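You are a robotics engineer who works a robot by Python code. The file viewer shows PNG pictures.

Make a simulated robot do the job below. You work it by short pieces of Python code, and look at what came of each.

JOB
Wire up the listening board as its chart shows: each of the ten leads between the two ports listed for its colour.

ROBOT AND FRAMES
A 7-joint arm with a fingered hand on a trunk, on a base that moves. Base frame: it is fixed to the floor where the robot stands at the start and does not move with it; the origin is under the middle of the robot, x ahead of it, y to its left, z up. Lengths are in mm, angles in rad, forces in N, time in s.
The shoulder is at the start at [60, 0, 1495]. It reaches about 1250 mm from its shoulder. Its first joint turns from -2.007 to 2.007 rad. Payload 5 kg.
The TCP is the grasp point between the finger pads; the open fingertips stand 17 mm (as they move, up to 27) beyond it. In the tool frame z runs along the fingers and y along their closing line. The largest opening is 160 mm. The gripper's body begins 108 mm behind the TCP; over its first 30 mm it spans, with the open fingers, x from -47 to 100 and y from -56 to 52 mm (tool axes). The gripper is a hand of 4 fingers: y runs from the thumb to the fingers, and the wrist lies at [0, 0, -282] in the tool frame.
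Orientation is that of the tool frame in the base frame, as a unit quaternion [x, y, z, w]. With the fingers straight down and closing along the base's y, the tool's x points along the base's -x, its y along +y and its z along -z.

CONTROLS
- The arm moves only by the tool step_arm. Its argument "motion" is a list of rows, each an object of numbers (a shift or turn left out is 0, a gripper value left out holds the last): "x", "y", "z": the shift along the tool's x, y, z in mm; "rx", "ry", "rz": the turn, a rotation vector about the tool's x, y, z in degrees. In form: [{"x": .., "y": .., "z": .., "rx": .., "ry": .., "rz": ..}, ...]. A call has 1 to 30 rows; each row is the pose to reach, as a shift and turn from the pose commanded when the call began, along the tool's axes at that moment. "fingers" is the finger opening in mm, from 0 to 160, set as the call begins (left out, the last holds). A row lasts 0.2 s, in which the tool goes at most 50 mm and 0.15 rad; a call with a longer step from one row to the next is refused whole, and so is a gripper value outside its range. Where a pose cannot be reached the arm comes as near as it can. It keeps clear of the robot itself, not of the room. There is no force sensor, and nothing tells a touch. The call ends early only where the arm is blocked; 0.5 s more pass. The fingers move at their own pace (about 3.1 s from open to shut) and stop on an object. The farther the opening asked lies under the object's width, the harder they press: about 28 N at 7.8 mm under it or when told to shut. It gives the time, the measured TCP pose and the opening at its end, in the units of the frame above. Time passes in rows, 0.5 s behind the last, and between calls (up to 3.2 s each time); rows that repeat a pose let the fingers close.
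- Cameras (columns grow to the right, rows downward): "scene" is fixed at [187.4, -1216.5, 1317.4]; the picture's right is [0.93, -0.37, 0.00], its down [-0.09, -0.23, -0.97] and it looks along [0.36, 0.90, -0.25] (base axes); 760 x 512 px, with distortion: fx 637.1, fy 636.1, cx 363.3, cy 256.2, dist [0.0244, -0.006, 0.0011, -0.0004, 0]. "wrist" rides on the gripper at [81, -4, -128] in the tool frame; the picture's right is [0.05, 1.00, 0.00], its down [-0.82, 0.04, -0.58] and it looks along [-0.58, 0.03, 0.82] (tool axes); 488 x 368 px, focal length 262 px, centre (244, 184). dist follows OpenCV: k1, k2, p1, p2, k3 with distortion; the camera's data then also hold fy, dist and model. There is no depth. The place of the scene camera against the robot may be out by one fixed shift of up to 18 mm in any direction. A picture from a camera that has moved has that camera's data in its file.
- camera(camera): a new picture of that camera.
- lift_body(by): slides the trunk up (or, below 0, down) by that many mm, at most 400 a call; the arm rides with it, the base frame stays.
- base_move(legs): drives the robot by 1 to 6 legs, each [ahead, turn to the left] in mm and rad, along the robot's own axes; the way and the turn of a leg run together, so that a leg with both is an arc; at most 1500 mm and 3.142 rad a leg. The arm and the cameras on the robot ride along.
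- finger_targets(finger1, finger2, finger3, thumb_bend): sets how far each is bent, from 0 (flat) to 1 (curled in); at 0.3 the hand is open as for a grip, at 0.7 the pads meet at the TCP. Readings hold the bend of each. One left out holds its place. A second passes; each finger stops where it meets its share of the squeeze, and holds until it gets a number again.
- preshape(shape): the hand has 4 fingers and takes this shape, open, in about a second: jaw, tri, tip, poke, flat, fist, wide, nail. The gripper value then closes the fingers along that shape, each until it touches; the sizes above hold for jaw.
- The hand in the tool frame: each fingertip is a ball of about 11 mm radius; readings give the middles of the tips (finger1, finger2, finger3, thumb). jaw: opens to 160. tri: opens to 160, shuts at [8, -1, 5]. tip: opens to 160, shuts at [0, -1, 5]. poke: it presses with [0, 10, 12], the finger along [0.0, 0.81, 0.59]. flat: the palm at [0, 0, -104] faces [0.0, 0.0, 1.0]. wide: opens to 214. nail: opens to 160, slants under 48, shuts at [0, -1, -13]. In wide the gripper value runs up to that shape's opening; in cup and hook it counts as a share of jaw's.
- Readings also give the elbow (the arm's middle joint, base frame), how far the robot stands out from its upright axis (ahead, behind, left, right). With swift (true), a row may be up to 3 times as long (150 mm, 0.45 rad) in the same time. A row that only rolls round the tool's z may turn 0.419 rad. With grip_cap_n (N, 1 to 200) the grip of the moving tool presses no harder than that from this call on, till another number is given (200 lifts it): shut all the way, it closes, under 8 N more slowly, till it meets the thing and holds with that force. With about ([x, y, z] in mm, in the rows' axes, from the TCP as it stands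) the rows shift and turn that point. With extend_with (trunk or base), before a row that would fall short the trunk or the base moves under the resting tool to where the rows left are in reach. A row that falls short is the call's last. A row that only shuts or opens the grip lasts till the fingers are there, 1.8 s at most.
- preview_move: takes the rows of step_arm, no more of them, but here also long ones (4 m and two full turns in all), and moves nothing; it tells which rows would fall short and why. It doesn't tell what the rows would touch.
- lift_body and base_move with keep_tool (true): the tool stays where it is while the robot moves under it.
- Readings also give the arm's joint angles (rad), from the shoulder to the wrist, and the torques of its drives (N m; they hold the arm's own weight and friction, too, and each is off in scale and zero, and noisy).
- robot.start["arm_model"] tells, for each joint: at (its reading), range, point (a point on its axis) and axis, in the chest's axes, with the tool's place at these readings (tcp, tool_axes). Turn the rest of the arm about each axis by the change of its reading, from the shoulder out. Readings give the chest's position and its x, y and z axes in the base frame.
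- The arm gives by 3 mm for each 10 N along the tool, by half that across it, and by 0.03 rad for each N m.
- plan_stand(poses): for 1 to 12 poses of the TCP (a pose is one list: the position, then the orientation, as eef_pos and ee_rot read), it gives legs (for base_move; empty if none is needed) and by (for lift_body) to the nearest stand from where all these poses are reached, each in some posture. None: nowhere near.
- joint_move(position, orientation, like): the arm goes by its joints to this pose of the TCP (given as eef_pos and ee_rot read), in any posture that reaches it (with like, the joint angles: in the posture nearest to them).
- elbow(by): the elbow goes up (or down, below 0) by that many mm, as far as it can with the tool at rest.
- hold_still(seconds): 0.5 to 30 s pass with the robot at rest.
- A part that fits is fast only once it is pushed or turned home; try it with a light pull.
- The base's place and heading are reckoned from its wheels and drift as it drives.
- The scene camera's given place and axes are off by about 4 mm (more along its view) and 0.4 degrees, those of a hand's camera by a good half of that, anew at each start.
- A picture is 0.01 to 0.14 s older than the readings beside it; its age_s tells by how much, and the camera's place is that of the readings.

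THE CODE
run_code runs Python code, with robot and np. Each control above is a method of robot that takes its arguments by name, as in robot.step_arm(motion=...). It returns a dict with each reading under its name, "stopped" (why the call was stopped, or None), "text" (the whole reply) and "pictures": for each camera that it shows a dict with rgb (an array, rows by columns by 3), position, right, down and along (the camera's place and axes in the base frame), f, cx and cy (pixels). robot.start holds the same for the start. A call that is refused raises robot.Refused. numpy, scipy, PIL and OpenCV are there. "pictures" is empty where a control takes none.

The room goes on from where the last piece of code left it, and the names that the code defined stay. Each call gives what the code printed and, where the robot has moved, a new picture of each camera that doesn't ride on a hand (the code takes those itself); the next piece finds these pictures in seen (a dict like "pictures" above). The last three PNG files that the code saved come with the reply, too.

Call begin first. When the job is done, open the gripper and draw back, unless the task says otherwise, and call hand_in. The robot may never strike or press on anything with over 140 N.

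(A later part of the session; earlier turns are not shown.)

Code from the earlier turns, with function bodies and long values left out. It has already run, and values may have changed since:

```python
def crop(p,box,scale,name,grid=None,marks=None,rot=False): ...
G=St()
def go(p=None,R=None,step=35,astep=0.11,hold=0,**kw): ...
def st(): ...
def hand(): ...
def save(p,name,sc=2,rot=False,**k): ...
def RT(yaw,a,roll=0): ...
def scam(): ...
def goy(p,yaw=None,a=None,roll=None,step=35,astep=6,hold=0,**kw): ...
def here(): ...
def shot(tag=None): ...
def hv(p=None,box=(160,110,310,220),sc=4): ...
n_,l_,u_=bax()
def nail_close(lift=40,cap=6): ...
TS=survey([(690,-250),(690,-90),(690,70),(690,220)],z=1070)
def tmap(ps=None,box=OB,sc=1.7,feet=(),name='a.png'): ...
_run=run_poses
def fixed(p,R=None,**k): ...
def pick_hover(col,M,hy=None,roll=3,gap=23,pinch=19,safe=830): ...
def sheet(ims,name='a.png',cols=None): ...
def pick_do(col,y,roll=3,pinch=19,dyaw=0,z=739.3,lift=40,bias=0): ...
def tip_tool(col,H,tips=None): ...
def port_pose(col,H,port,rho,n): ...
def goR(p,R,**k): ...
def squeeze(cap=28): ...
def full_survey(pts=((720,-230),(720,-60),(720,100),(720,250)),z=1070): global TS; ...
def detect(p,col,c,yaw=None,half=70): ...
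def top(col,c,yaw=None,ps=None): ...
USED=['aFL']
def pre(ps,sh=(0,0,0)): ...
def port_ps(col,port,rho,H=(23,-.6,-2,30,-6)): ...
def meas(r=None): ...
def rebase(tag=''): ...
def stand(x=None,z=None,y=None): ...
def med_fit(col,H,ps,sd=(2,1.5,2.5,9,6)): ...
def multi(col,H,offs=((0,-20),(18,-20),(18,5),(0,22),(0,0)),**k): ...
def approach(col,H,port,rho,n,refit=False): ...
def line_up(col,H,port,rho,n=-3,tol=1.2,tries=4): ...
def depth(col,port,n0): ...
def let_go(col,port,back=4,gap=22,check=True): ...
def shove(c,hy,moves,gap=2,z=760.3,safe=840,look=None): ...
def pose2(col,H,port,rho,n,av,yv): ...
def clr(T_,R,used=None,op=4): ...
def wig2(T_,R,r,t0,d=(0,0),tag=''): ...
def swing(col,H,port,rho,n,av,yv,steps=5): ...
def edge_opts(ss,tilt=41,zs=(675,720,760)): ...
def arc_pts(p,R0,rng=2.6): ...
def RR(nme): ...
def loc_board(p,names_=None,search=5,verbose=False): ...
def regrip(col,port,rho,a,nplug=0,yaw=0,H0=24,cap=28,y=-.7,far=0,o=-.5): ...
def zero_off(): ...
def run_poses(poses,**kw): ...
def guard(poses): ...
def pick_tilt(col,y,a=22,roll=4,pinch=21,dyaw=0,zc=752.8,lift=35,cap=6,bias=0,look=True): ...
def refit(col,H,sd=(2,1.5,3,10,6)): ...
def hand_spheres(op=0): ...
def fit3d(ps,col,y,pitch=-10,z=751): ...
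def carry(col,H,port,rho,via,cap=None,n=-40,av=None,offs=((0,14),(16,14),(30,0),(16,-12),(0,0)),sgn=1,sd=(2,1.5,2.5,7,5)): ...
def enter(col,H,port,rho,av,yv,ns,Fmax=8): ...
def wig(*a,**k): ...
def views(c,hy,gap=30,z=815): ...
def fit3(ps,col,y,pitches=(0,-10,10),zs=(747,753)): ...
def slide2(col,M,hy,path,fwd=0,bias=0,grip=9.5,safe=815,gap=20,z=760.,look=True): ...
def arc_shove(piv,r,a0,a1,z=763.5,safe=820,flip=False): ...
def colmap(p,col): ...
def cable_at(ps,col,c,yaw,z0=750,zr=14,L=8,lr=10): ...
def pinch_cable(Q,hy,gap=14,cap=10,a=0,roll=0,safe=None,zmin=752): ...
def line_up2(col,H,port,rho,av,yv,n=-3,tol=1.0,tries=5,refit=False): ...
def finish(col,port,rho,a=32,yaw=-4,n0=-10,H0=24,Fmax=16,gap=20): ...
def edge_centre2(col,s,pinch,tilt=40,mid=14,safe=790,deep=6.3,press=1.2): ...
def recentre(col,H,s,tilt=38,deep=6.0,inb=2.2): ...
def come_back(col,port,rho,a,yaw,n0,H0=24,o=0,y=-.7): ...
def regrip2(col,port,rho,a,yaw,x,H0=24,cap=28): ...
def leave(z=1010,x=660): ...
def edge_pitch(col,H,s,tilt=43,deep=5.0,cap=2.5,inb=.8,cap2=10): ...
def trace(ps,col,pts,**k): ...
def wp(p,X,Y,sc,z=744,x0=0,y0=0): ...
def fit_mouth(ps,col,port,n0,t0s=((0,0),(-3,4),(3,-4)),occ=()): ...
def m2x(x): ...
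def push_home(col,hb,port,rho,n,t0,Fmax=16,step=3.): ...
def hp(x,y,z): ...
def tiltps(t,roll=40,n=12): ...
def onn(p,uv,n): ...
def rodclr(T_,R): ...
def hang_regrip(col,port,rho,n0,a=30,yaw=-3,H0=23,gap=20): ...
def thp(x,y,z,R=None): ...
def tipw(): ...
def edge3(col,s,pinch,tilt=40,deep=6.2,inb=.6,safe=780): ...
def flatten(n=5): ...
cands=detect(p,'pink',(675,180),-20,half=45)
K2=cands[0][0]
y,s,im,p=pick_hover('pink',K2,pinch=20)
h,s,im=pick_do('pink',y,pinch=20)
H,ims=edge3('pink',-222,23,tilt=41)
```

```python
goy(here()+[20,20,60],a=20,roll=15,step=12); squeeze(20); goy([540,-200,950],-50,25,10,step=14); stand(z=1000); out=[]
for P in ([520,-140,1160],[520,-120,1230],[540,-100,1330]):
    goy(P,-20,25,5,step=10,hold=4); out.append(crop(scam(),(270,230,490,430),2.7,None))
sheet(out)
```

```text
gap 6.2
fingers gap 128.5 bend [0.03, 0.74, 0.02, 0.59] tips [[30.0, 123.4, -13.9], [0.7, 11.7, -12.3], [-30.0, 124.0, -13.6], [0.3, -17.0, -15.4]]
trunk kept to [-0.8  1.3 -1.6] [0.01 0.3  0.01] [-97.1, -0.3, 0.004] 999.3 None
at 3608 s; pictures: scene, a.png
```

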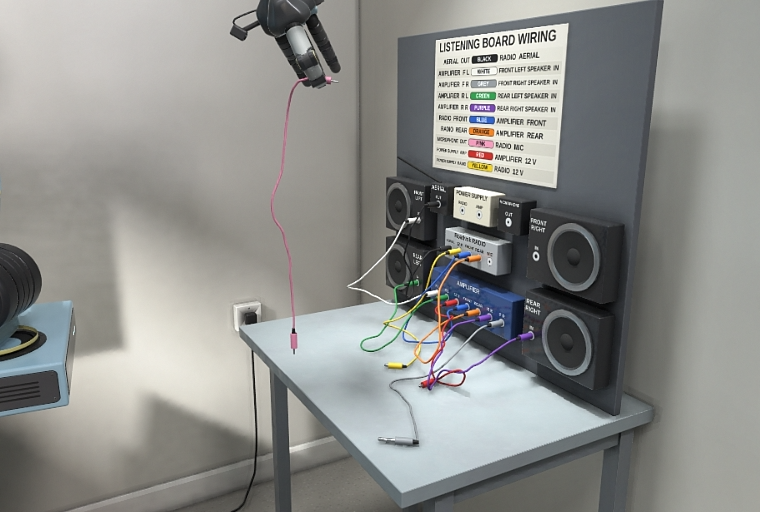

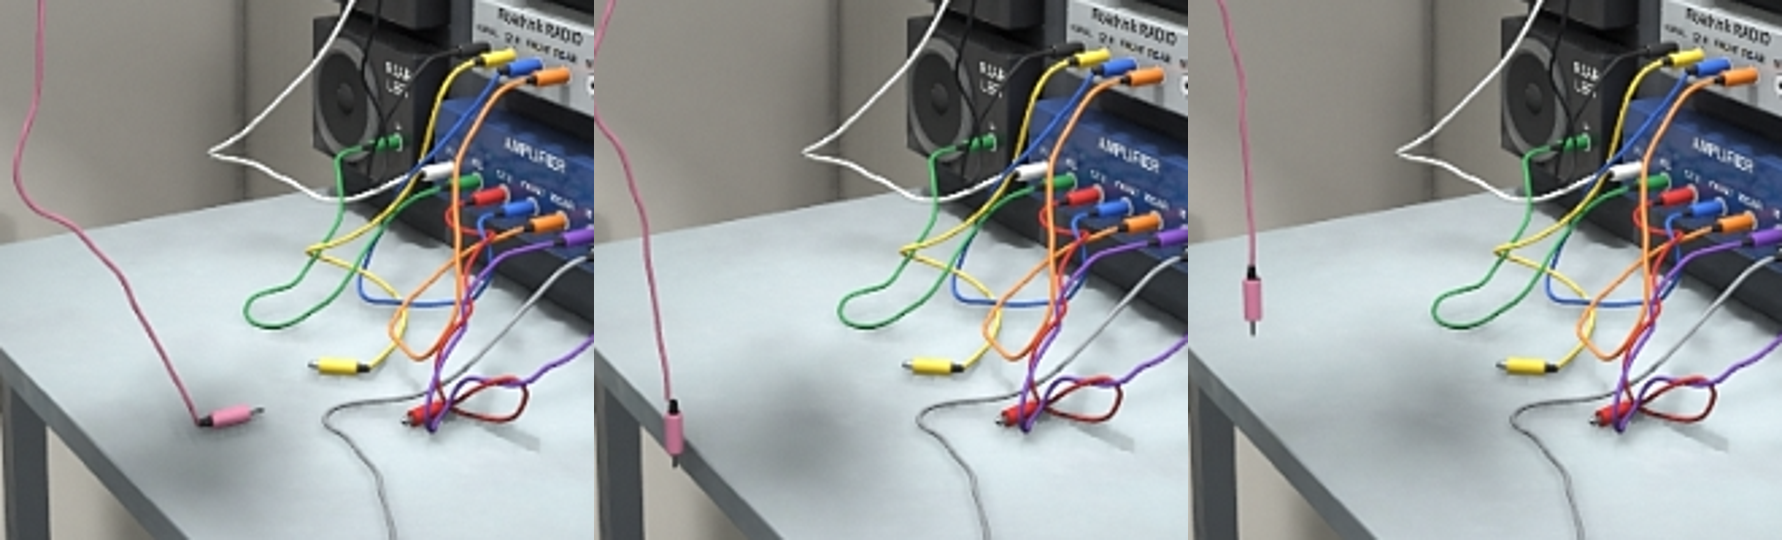

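```python
out=[]
goy([625,215,1320],6,28,5,step=12,hold=8); goy([628,215,1240],step=8,hold=3); out.append(crop(scam(),(260,230,480,430),2.7,None))
goy([660,185,1205],step=6,hold=1); goy([700,110,1160],6,30,15,step=9); out.append(crop(scam(),(260,230,480,430),2.7,None))
stand(z=800); goy([745,10,1075],6,32,28,step=10); goy([770,-60,1000],6,32,36,step=10,hold=2); out.append(crop(scam(),(260,230,480,430),2.7,None)); sheet(out)
rho=38; print(pre(port_ps('pink','rMic',rho,H=H))); hand()
```

```text
trunk kept to [ 0.  -1.   0.4] [-0.48  0.2  -0.14] [-97.1, -0.3, 0.004] 800.0 None
ok
fingers gap 130.5 bend [0.01, 0.74, 0.0, 0.59] tips [[29.9, 126.0, -16.3], [0.7, 11.7, -12.3], [-29.9, 126.1, -16.2], [0.3, -17.0, -15.4]]
at 3634 s; pictures: scene, a.png
```

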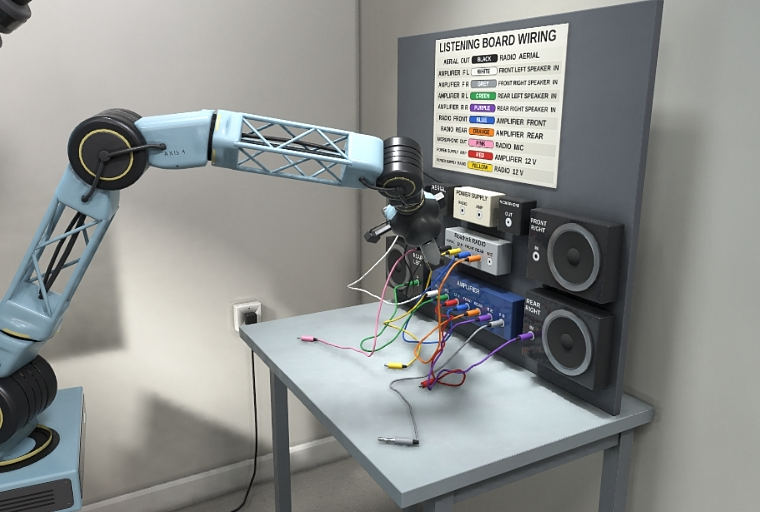

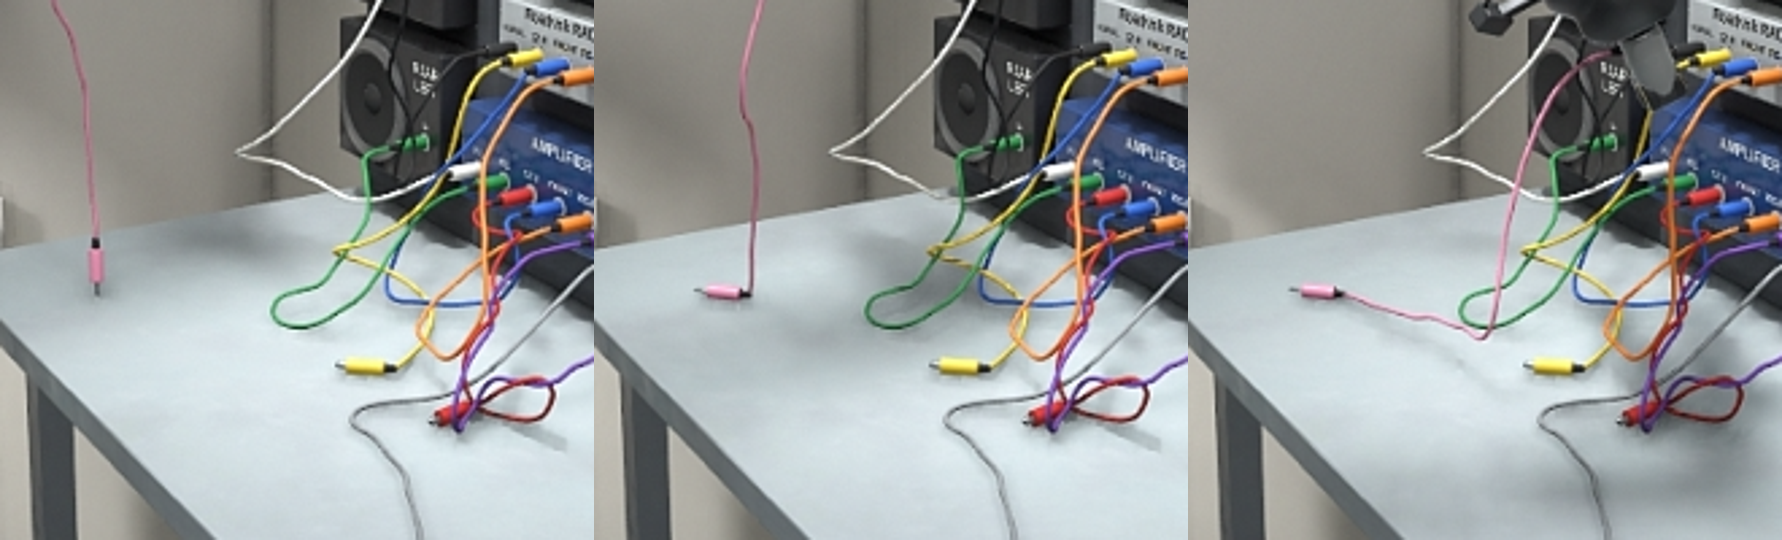

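```python
H,ims=carry('pink',H,'rMic',rho,[]); sheet(ims)
for n in (7,11): print(n,[(yv,clr(*pose2('pink',H,'rMic',rho,n,H[3],yv))) for yv in (H[4],-4,-5.5)])
```

```text
t 3640.0 pos [848.6 -74.9 958.1] err [ 2.08  0.67 -1.13] rerr(deg) [-0.06  0.38 -0.09] gap 130.5 q [0.433, 0.641, 0.222, 1.103, 0.721, 1.148, -2.026]
inhand [21.28 -0.92 -0.94 29.14 -2.61] 1.23 | alt []
7 [(np.float64(-2.6055725731428776), (-1.3, 3, 4.2)), (-4, (1.8, 3, 4.3)), (-5.5, (5.1, 3, 4.5))]
11 [(np.float64(-2.6055725731428776), (-5.3, 3, 4.2)), (-4, (-2.2, 3, 4.3)), (-5.5, (1.1, 3, 4.5))]
at 3644 s; pictures: scene, a.png
```

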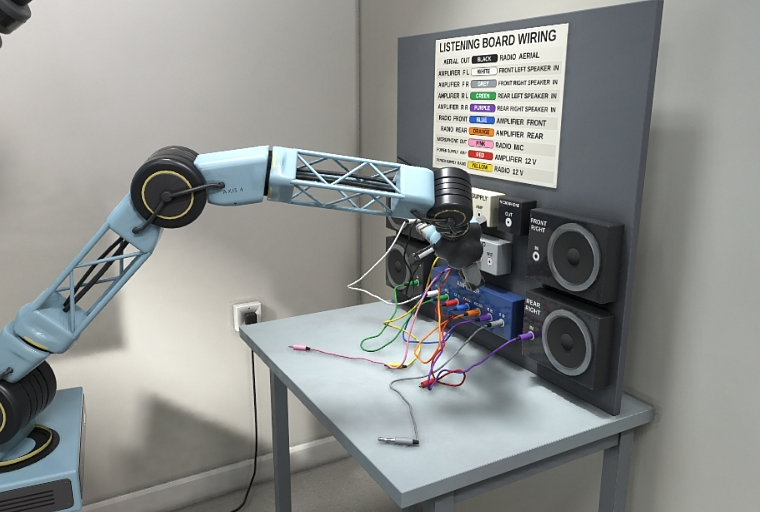

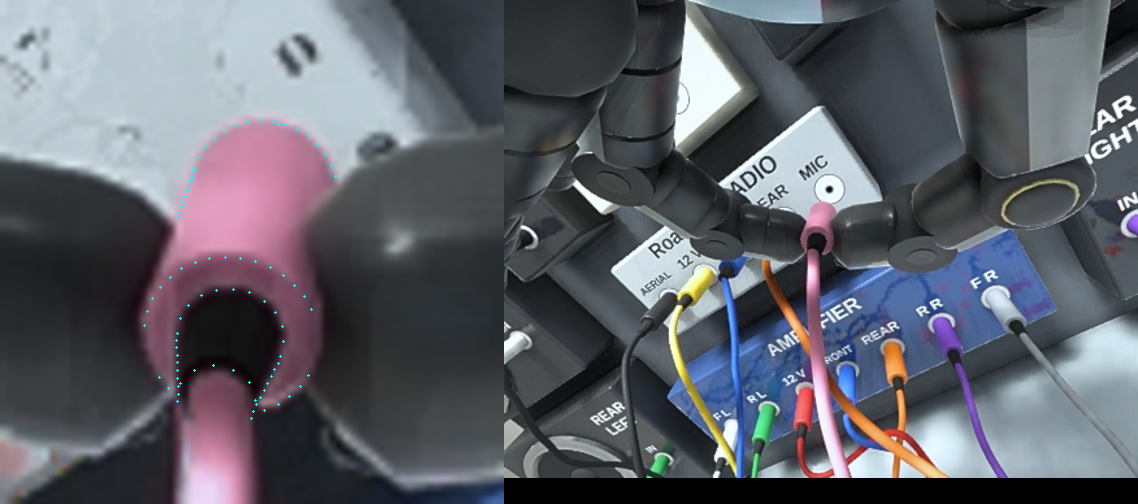

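```python
av=H[3]+1; yv=-6.5; print(clr(*pose2('pink',H,'rMic',rho,11,av,yv)))
H,tb,im=line_up2('pink',H,'rMic',rho,av,yv)
t0,n,im2=enter('pink',H,'rMic',rho,av,yv,[0,2,4,6]); 
hs=H.copy(); hs[3]=av; hs[4]=yv
for n in (8,10,11.5):
    e,F=wig('pink',hs,'rMic',rho,n,1.0,t0)
    if F[0]>9: break
sheet([im,im2,hv(box=(200,120,290,210),sc=5)])
```

```text
(3.6, 3, 3.9)
loc {'a12': 23, 'aF': 35, 'aFR': 38, 'aR': 37, 'aRL': 36, 'aRR': 36, 'r12': 27, 'rAer': 19, 'rF': 8, 'rMic': 38} [ 0.77 -0.58  0.74] [-0.02 -0.06 -0.1 ] mad 0.11
tip n,l,u [-9.24 -0.93 -0.63] dir deg [2.54 2.88] hand off [ 2.86  0.2  -0.81]
loc {'a12': 21, 'aF': 33, 'aFR': 37, 'aR': 35, 'aRL': 27, 'aRR': 34, 'r12': 27, 'rAer': 19, 'rF': 10, 'rMic': 31} [-0.2  -0.65  0.1 ] [-0.09 -0.   -0.04] mad 0.09
tip n,l,u [-3.02 -0.43  0.23] dir deg [2.46 2.89] hand off [ 2.84 -0.25 -0.44]
0 lag [-0.   1.8 -0.6] F [ 0.  1. -0.]
2 lag [-0.2  2.2 -0.9] F [-0.  1. -0.]
4 lag [ 0.2  1.2 -1.3] F [ 2.  2. -0.]
6 lag [-0.3  0.7  0.5] F [ 4.  2. -0.]
8 lag [-0.9  1.7 -1.7] F [2. 2. 1.]
10 lag [-2.   0.2 -1.1] F [5. 3. 1.]
11.5 lag [-1.8  1.4 -0.5] F [8. 2. 2.]
at 3659 s; pictures: scene, a.png
```

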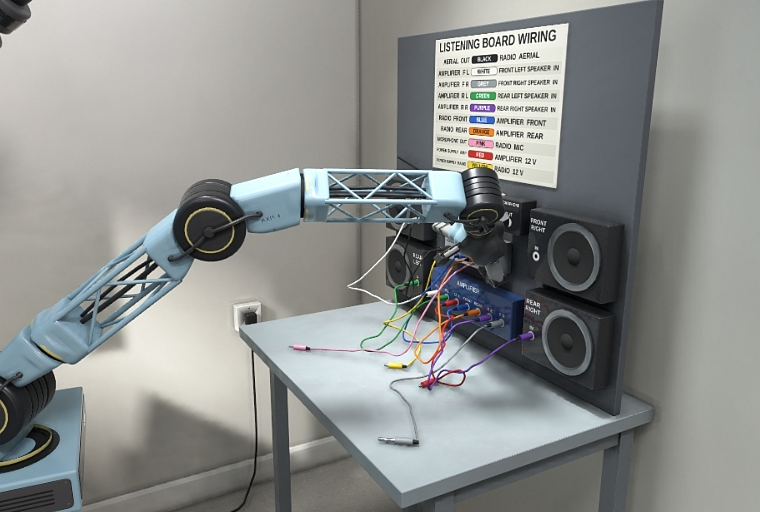

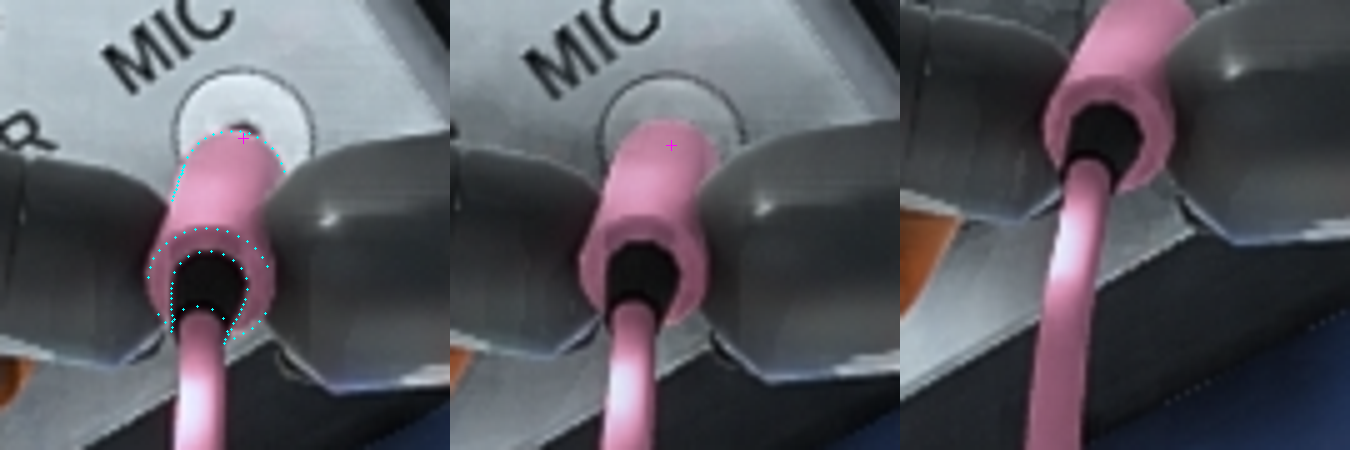

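```python
col,port='pink','rMic'; go(G.p-n_*1.5,hold=1); go(fingers=20,grip_cap_n=200,hold=3)
T_,R=port_pose(col,[27,-.7,-.5,36,-6],port,39,13.7-6); goR(T_,R,step=5,astep=.05,hold=3)
x,im=depth(col,port,-5)
hb,n,t0,ims=regrip2(col,port,39,36,-6,x,H0=24); hand(); sheet([im]+ims)
```

```text
depth [-5.22  0.14  0.05 -1.28  0.62] 0.88
clear (4.4, 3, 5.7, 1)
regrip err [-0.4  0.1 -0.5]
gap 6.7 [ 1.1 -0.3  2.3]
fingers gap 129.5 bend [0.03, 0.74, 0.01, 0.87] tips [[29.9, 123.7, -15.6], [0.2, 11.4, -12.8], [-30.0, 124.8, -15.0], [0.2, -16.2, -14.7]]
at 3668 s; pictures: scene, a.png
```

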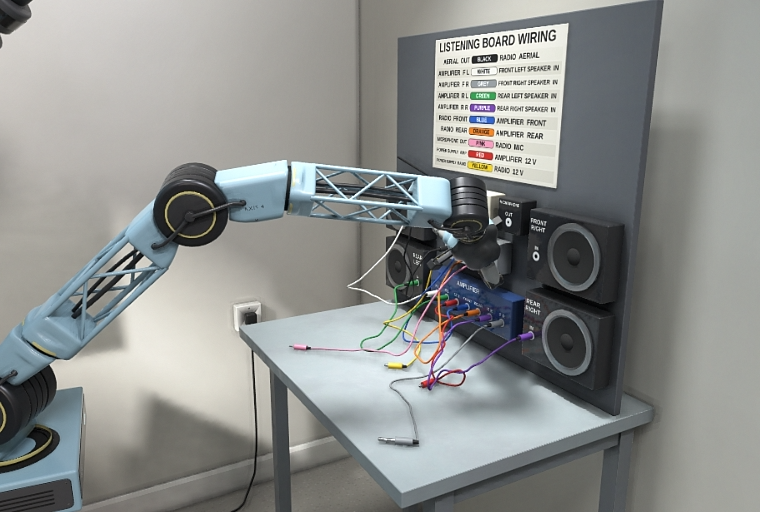

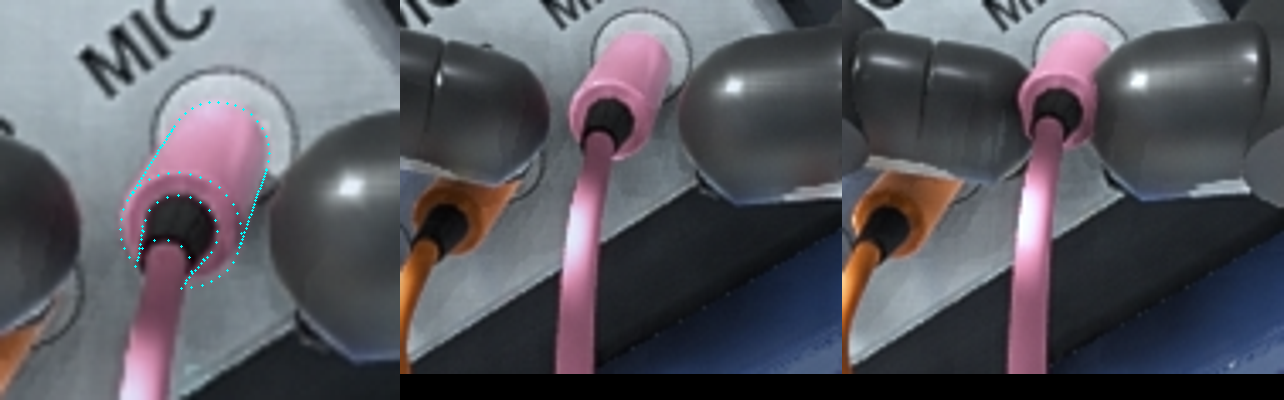

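```python
im=push_home('pink',hb,'rMic',39,n,t0,step=2.,Fmax=14)
x,ims=let_go('pink','rMic',back=4); sheet([im]+ims)
```

```text
10.5 lag [-2.8  0.9  0.8] F [ 7. -0.  2.]
12.5 lag [-3.4  1.  -0.1] F [12. -3.  4.]
14.5 lag [-3.1  0.9 -1.1] F [14. -2.  4.]
16.7 lag [-3.4  1.2 -0.2] F [ 9. -1.  3.]
18.7 lag [-4.8  1.5 -0.5] F [13. -3.  4.]
20.7 lag [-5.3  3.  -2.6] F [18. -3.  4.]
loc {'aF': 30, 'aFR': 38, 'aR': 33, 'aRR': 32, 'aer': 28, 'mic': 48, 'psR': 27, 'r12': 31, 'rAer': 18, 'rF': 30, 'rMic': 35, 'rR': 29} [-0.45  0.14 -0.55] [ 0.02  0.13 -0.01] mad 0.09
loc {'aFR': 36, 'aR': 34, 'aRR': 33, 'mic': 48, 'psR': 39, 'r12': 24, 'rAer': 22, 'rF': 30, 'rMic': 36, 'rR': 30} [-1.12 -1.61 -0.14] [ 0.01  0.08 -0.03] mad 0.1
seat [ 0.6   0.07  0.05 -0.01  0.54] 1.05
at 3685 s; pictures: scene, a.png
```

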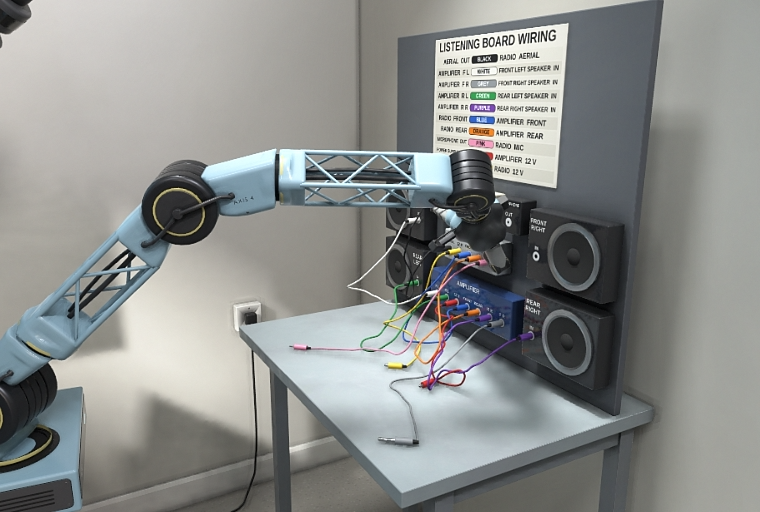

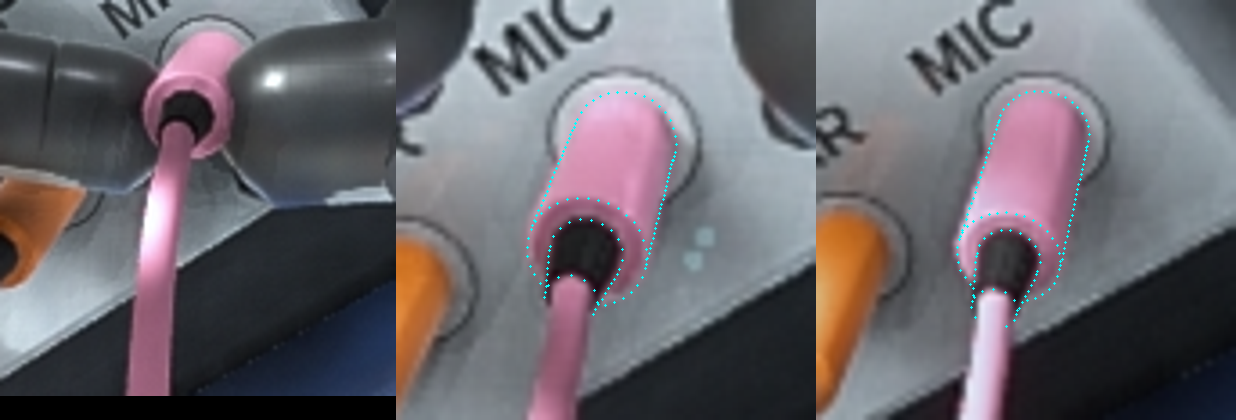

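```python
USED.append('rMic'); leave(z=1060,x=640); full_survey(pts=((690,-240),(720,-110),(720,0),(680,130)),z=1090); tmap()
crop(scam(),(280,230,540,460),3.6,'b.png')
```

```text
at 3705 s; pictures: scene, a.png, b.png
```

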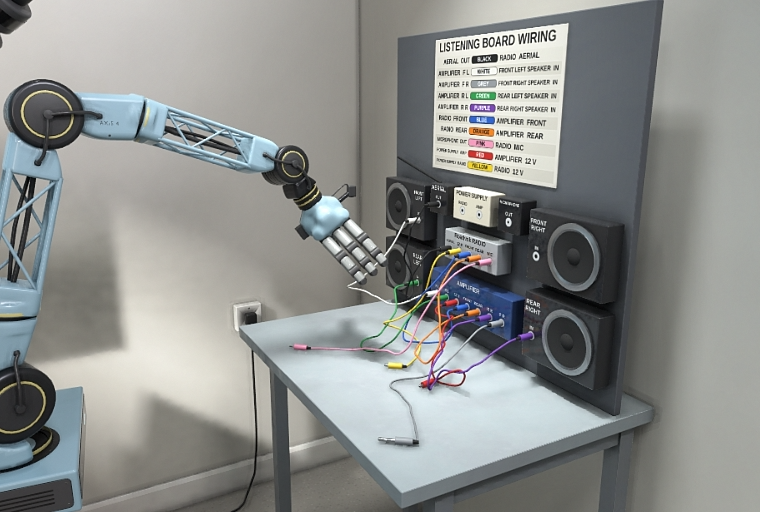

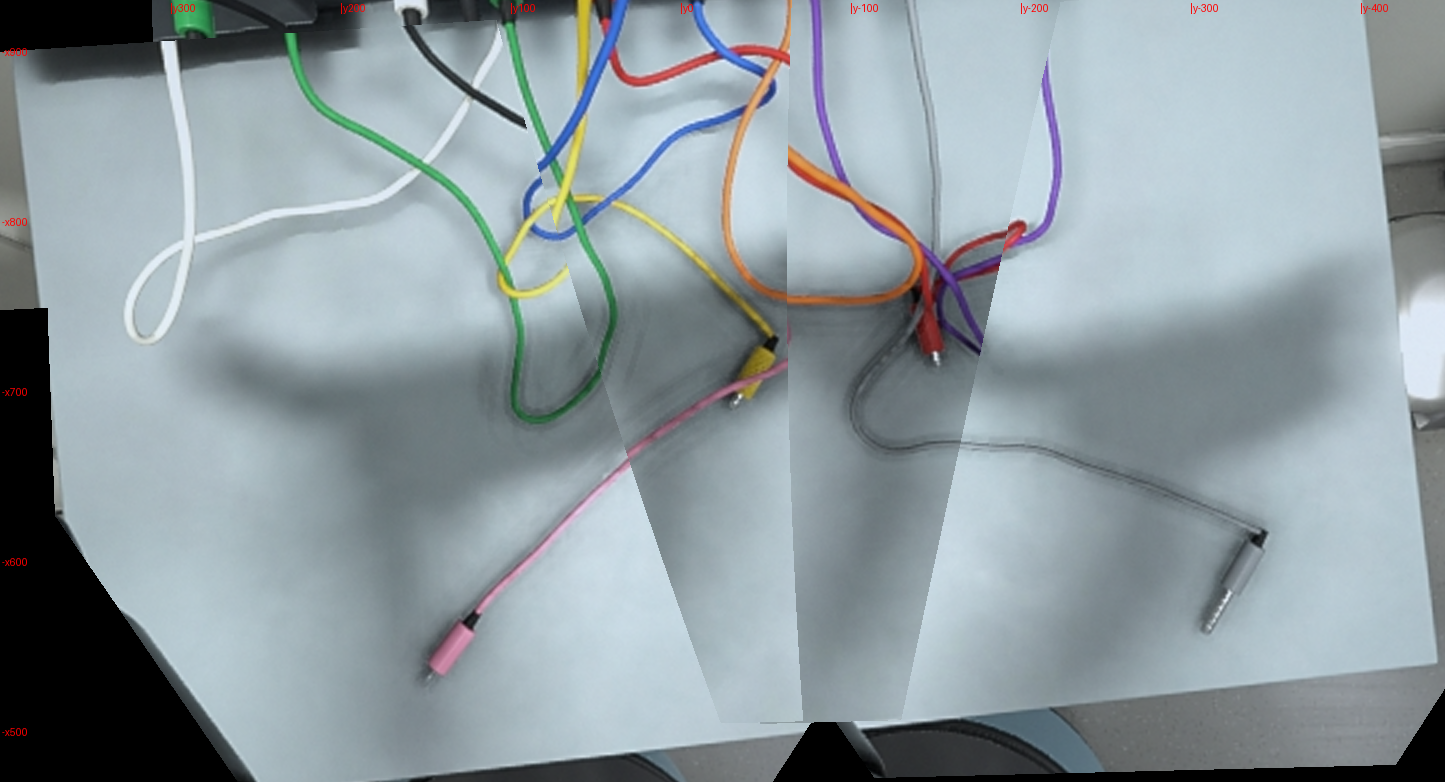

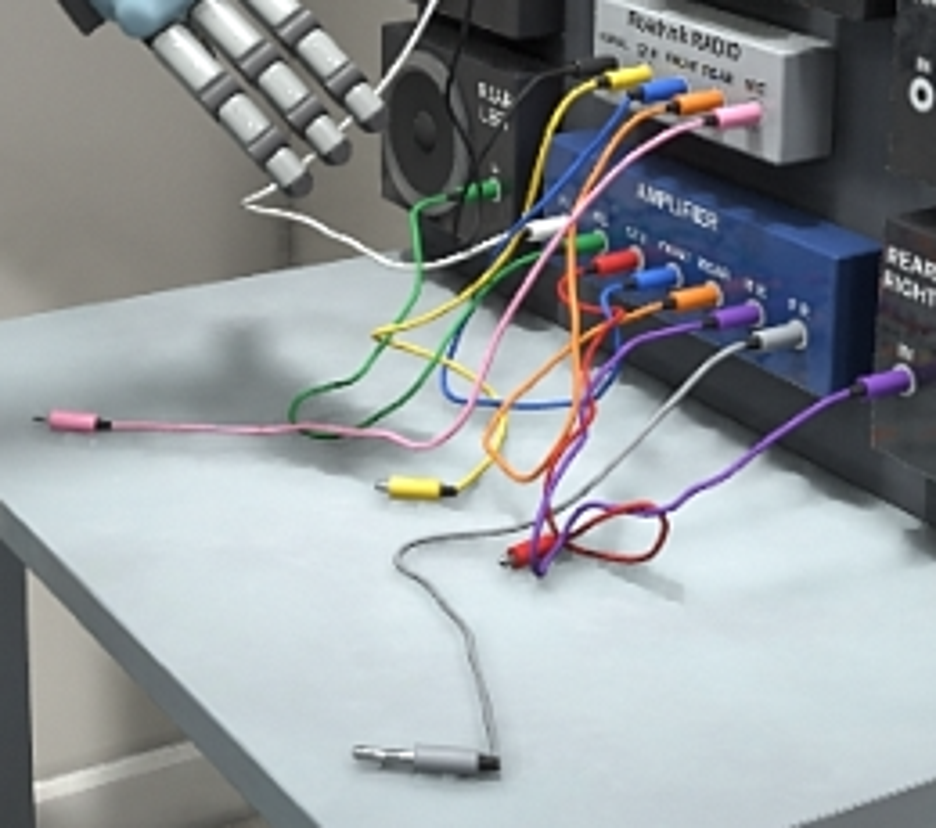

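```python
import inspect
tmap()
```

```text
at 3705 s; pictures: a.png
```

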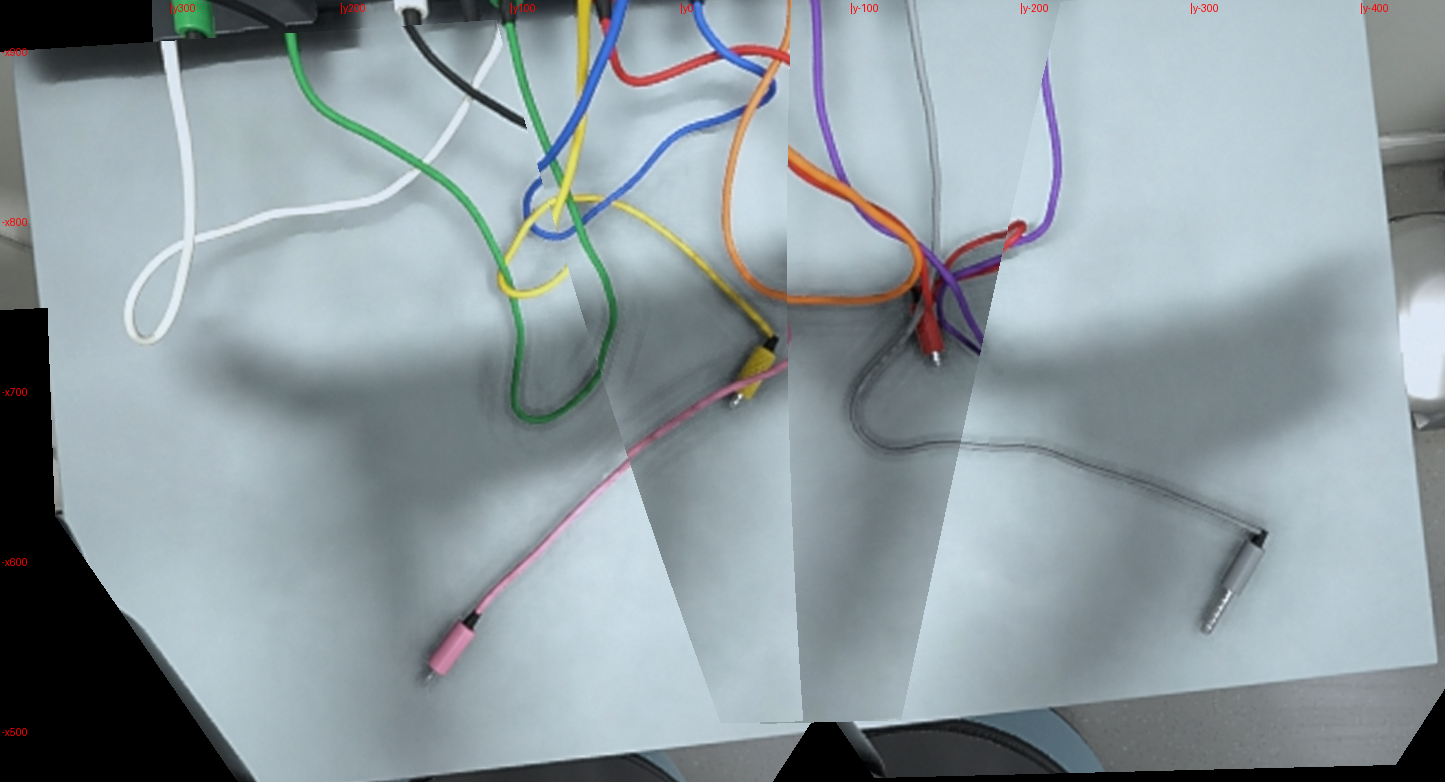

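```python
print(len(TS),[p['position'].round(0) if hasattr(p['position'],'round') else p['position'] for p in TS])
sheet([save(p,None,1.9,rot=True) for p in TS[1:3]],'a.png',2)
s=scam(); crop(s,(330,130,760,470),3.2,'b.png')
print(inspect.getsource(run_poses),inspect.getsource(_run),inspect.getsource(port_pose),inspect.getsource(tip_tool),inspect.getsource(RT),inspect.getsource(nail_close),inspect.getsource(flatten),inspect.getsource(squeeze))
```

```text
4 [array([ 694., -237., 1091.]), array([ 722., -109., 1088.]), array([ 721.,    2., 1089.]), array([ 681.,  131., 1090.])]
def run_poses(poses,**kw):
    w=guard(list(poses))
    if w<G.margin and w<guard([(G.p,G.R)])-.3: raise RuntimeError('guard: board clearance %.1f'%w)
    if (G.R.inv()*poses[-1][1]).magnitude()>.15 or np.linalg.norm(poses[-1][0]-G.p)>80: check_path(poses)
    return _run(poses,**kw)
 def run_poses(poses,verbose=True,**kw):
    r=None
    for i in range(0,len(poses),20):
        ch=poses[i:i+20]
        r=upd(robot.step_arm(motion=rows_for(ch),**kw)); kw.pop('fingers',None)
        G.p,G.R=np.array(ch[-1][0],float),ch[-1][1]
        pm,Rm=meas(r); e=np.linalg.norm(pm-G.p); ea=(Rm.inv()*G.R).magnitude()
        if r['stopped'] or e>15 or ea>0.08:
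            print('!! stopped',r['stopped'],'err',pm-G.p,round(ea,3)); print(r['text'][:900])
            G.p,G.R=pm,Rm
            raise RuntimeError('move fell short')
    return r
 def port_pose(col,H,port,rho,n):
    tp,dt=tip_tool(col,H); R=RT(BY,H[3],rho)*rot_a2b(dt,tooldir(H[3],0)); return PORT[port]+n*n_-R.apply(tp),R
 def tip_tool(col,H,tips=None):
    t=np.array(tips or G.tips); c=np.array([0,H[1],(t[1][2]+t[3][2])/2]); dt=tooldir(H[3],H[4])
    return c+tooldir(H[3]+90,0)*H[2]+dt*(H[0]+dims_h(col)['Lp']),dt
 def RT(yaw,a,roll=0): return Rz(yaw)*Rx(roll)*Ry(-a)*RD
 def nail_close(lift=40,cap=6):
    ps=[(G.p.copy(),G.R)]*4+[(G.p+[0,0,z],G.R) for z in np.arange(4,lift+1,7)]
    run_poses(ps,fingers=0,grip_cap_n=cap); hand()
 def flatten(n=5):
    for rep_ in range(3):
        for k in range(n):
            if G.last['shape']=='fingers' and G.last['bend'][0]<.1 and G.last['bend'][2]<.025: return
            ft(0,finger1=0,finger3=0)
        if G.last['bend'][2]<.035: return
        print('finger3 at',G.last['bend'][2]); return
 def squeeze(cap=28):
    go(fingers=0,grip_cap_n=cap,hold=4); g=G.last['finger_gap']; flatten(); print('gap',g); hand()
at 3705 s; pictures: a.png, b.png
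```

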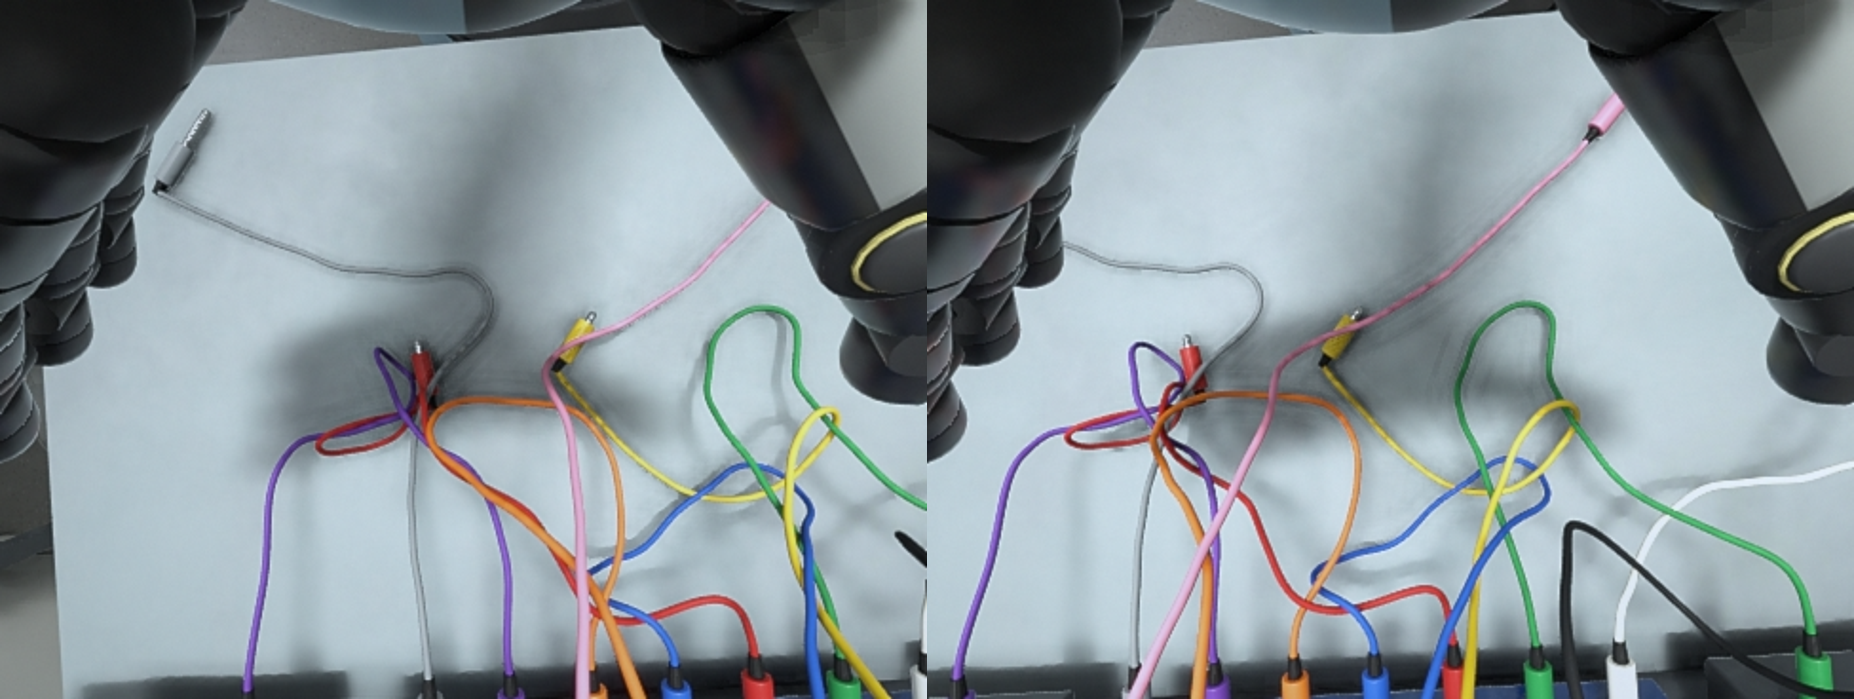

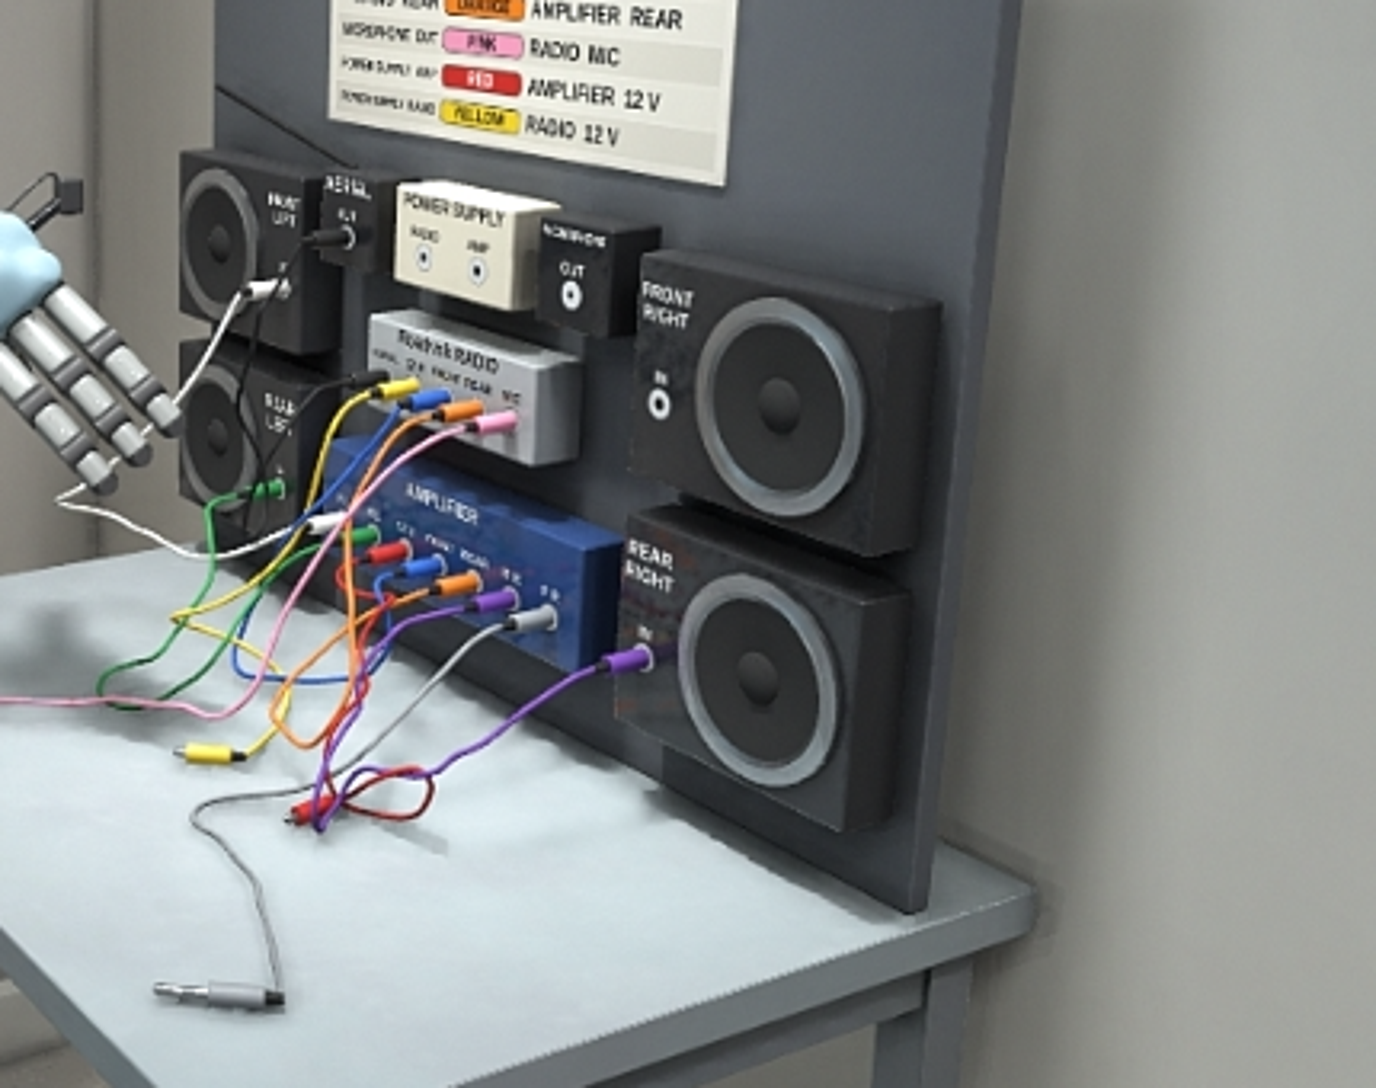

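```python
G.mode='nail'
M=top('pink',(548,137),138)
goy([600,120,880],-200,0,0,step=25)
stand(z=760)
y,s,im,p=pick_hover('pink',M,pinch=20); print(y,s)
sheet([im,save(p,None,1.4,rot=True)])
```

```text
pink [ 550.77  133.9  -215.43] 1.01
trunk kept to [-1.7 -0.1 -1. ] [-0.26  0.51  0.19] [-97.1, -0.3, 0.004] 760.2 None
hover pink [ 551.04  133.22 -217.14] 1.18 moved [ 0.27 -0.69]
[ 551.04  133.22 -217.14] 1.1766896089184686
at 3716 s; pictures: scene, a.png
```

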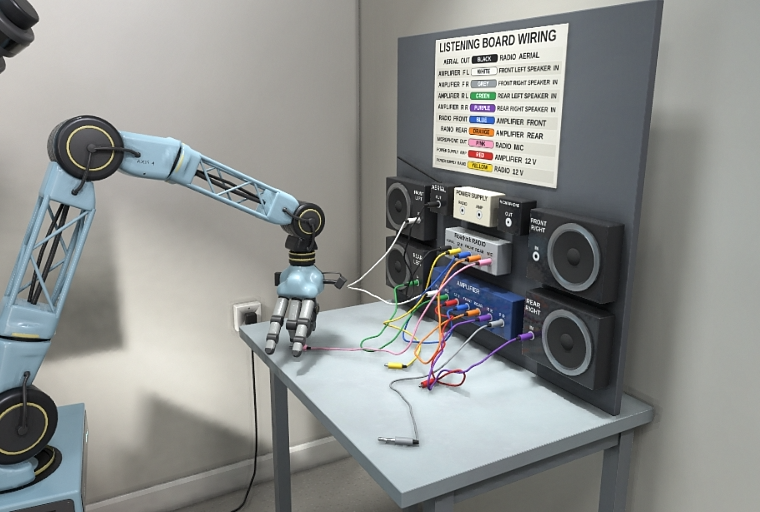

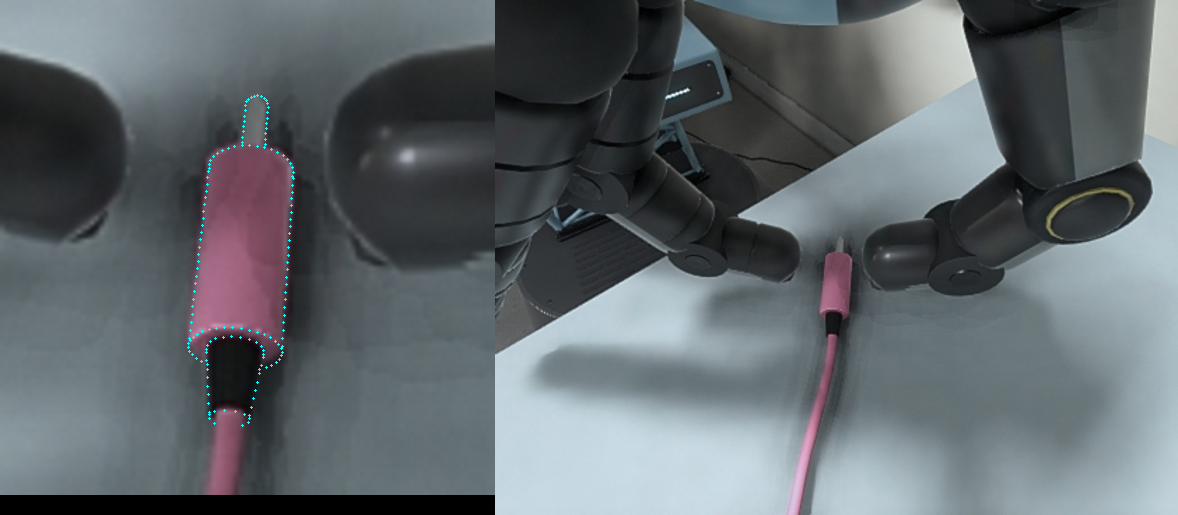

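```python
h,s,im=pick_do('pink',y,pinch=20)
goy([530,110,800],-205,0,3,step=12)
goy([490,0,830],-192,0,3,step=14)
goy([490,-120,830],-175,0,3,step=14,hold=2)
sheet([im,save(shot(),None,1.6,rot=True)])
```

```text
down [ 1.54 -0.07  0.5 ] [ -1.3  -28.07  -1.48 -18.22  -0.18  -0.02   0.2 ]
nail gap 4.0 bend [0.23, 0.74, 0.27, 0.6] tips [[29.8, 99.4, 3.5], [0.1, 11.8, -12.2], [-30.3, 94.5, 5.1], [-0.8, -15.9, -13.6]]
inhand [-7.68 -1.17 -2.53  0.3   0.19] 1.35
at 3729 s; pictures: scene, a.png
```

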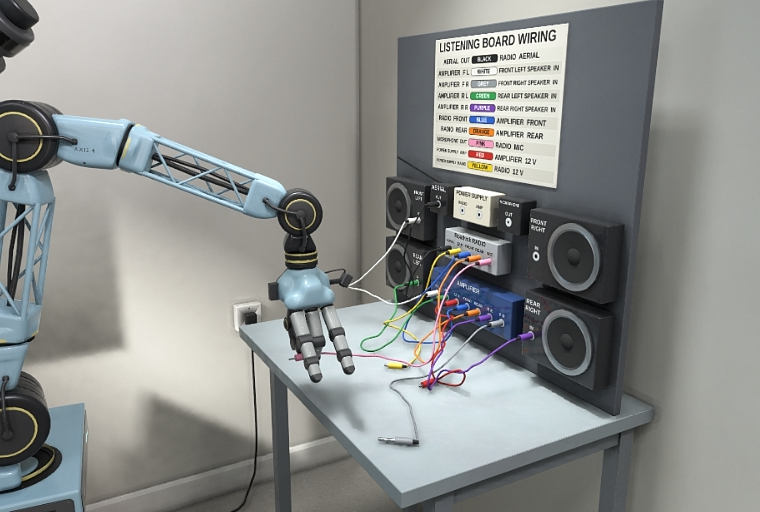

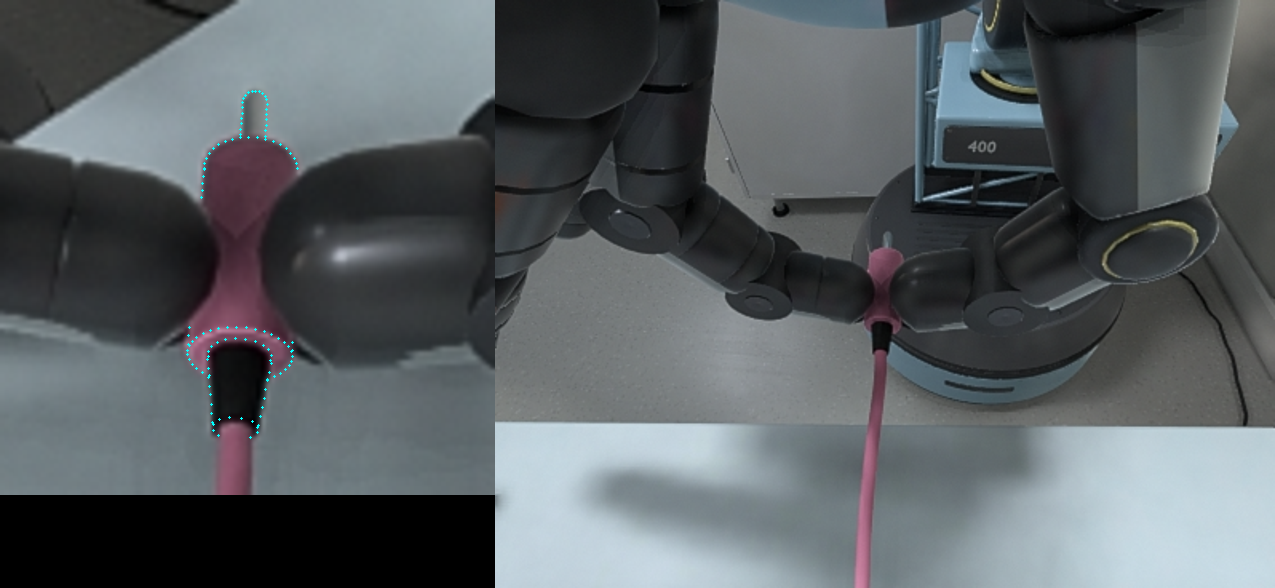

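```python
goy([500,-170,800],-168,0,3,step=12)
goy([552,-162,765],-168,0,3,step=10)
goy([558,-160,750],step=6,hold=1)
fixed([558,-160,740.5],step=4,hold=1); print(meas()[0])
sheet([save(shot(),None,1.6,rot=True),crop(scam(),(300,230,560,470),2.5,None)])
```

```text
[ 556.7 -159.9  741.2]
at 3735 s; pictures: scene, a.png
```

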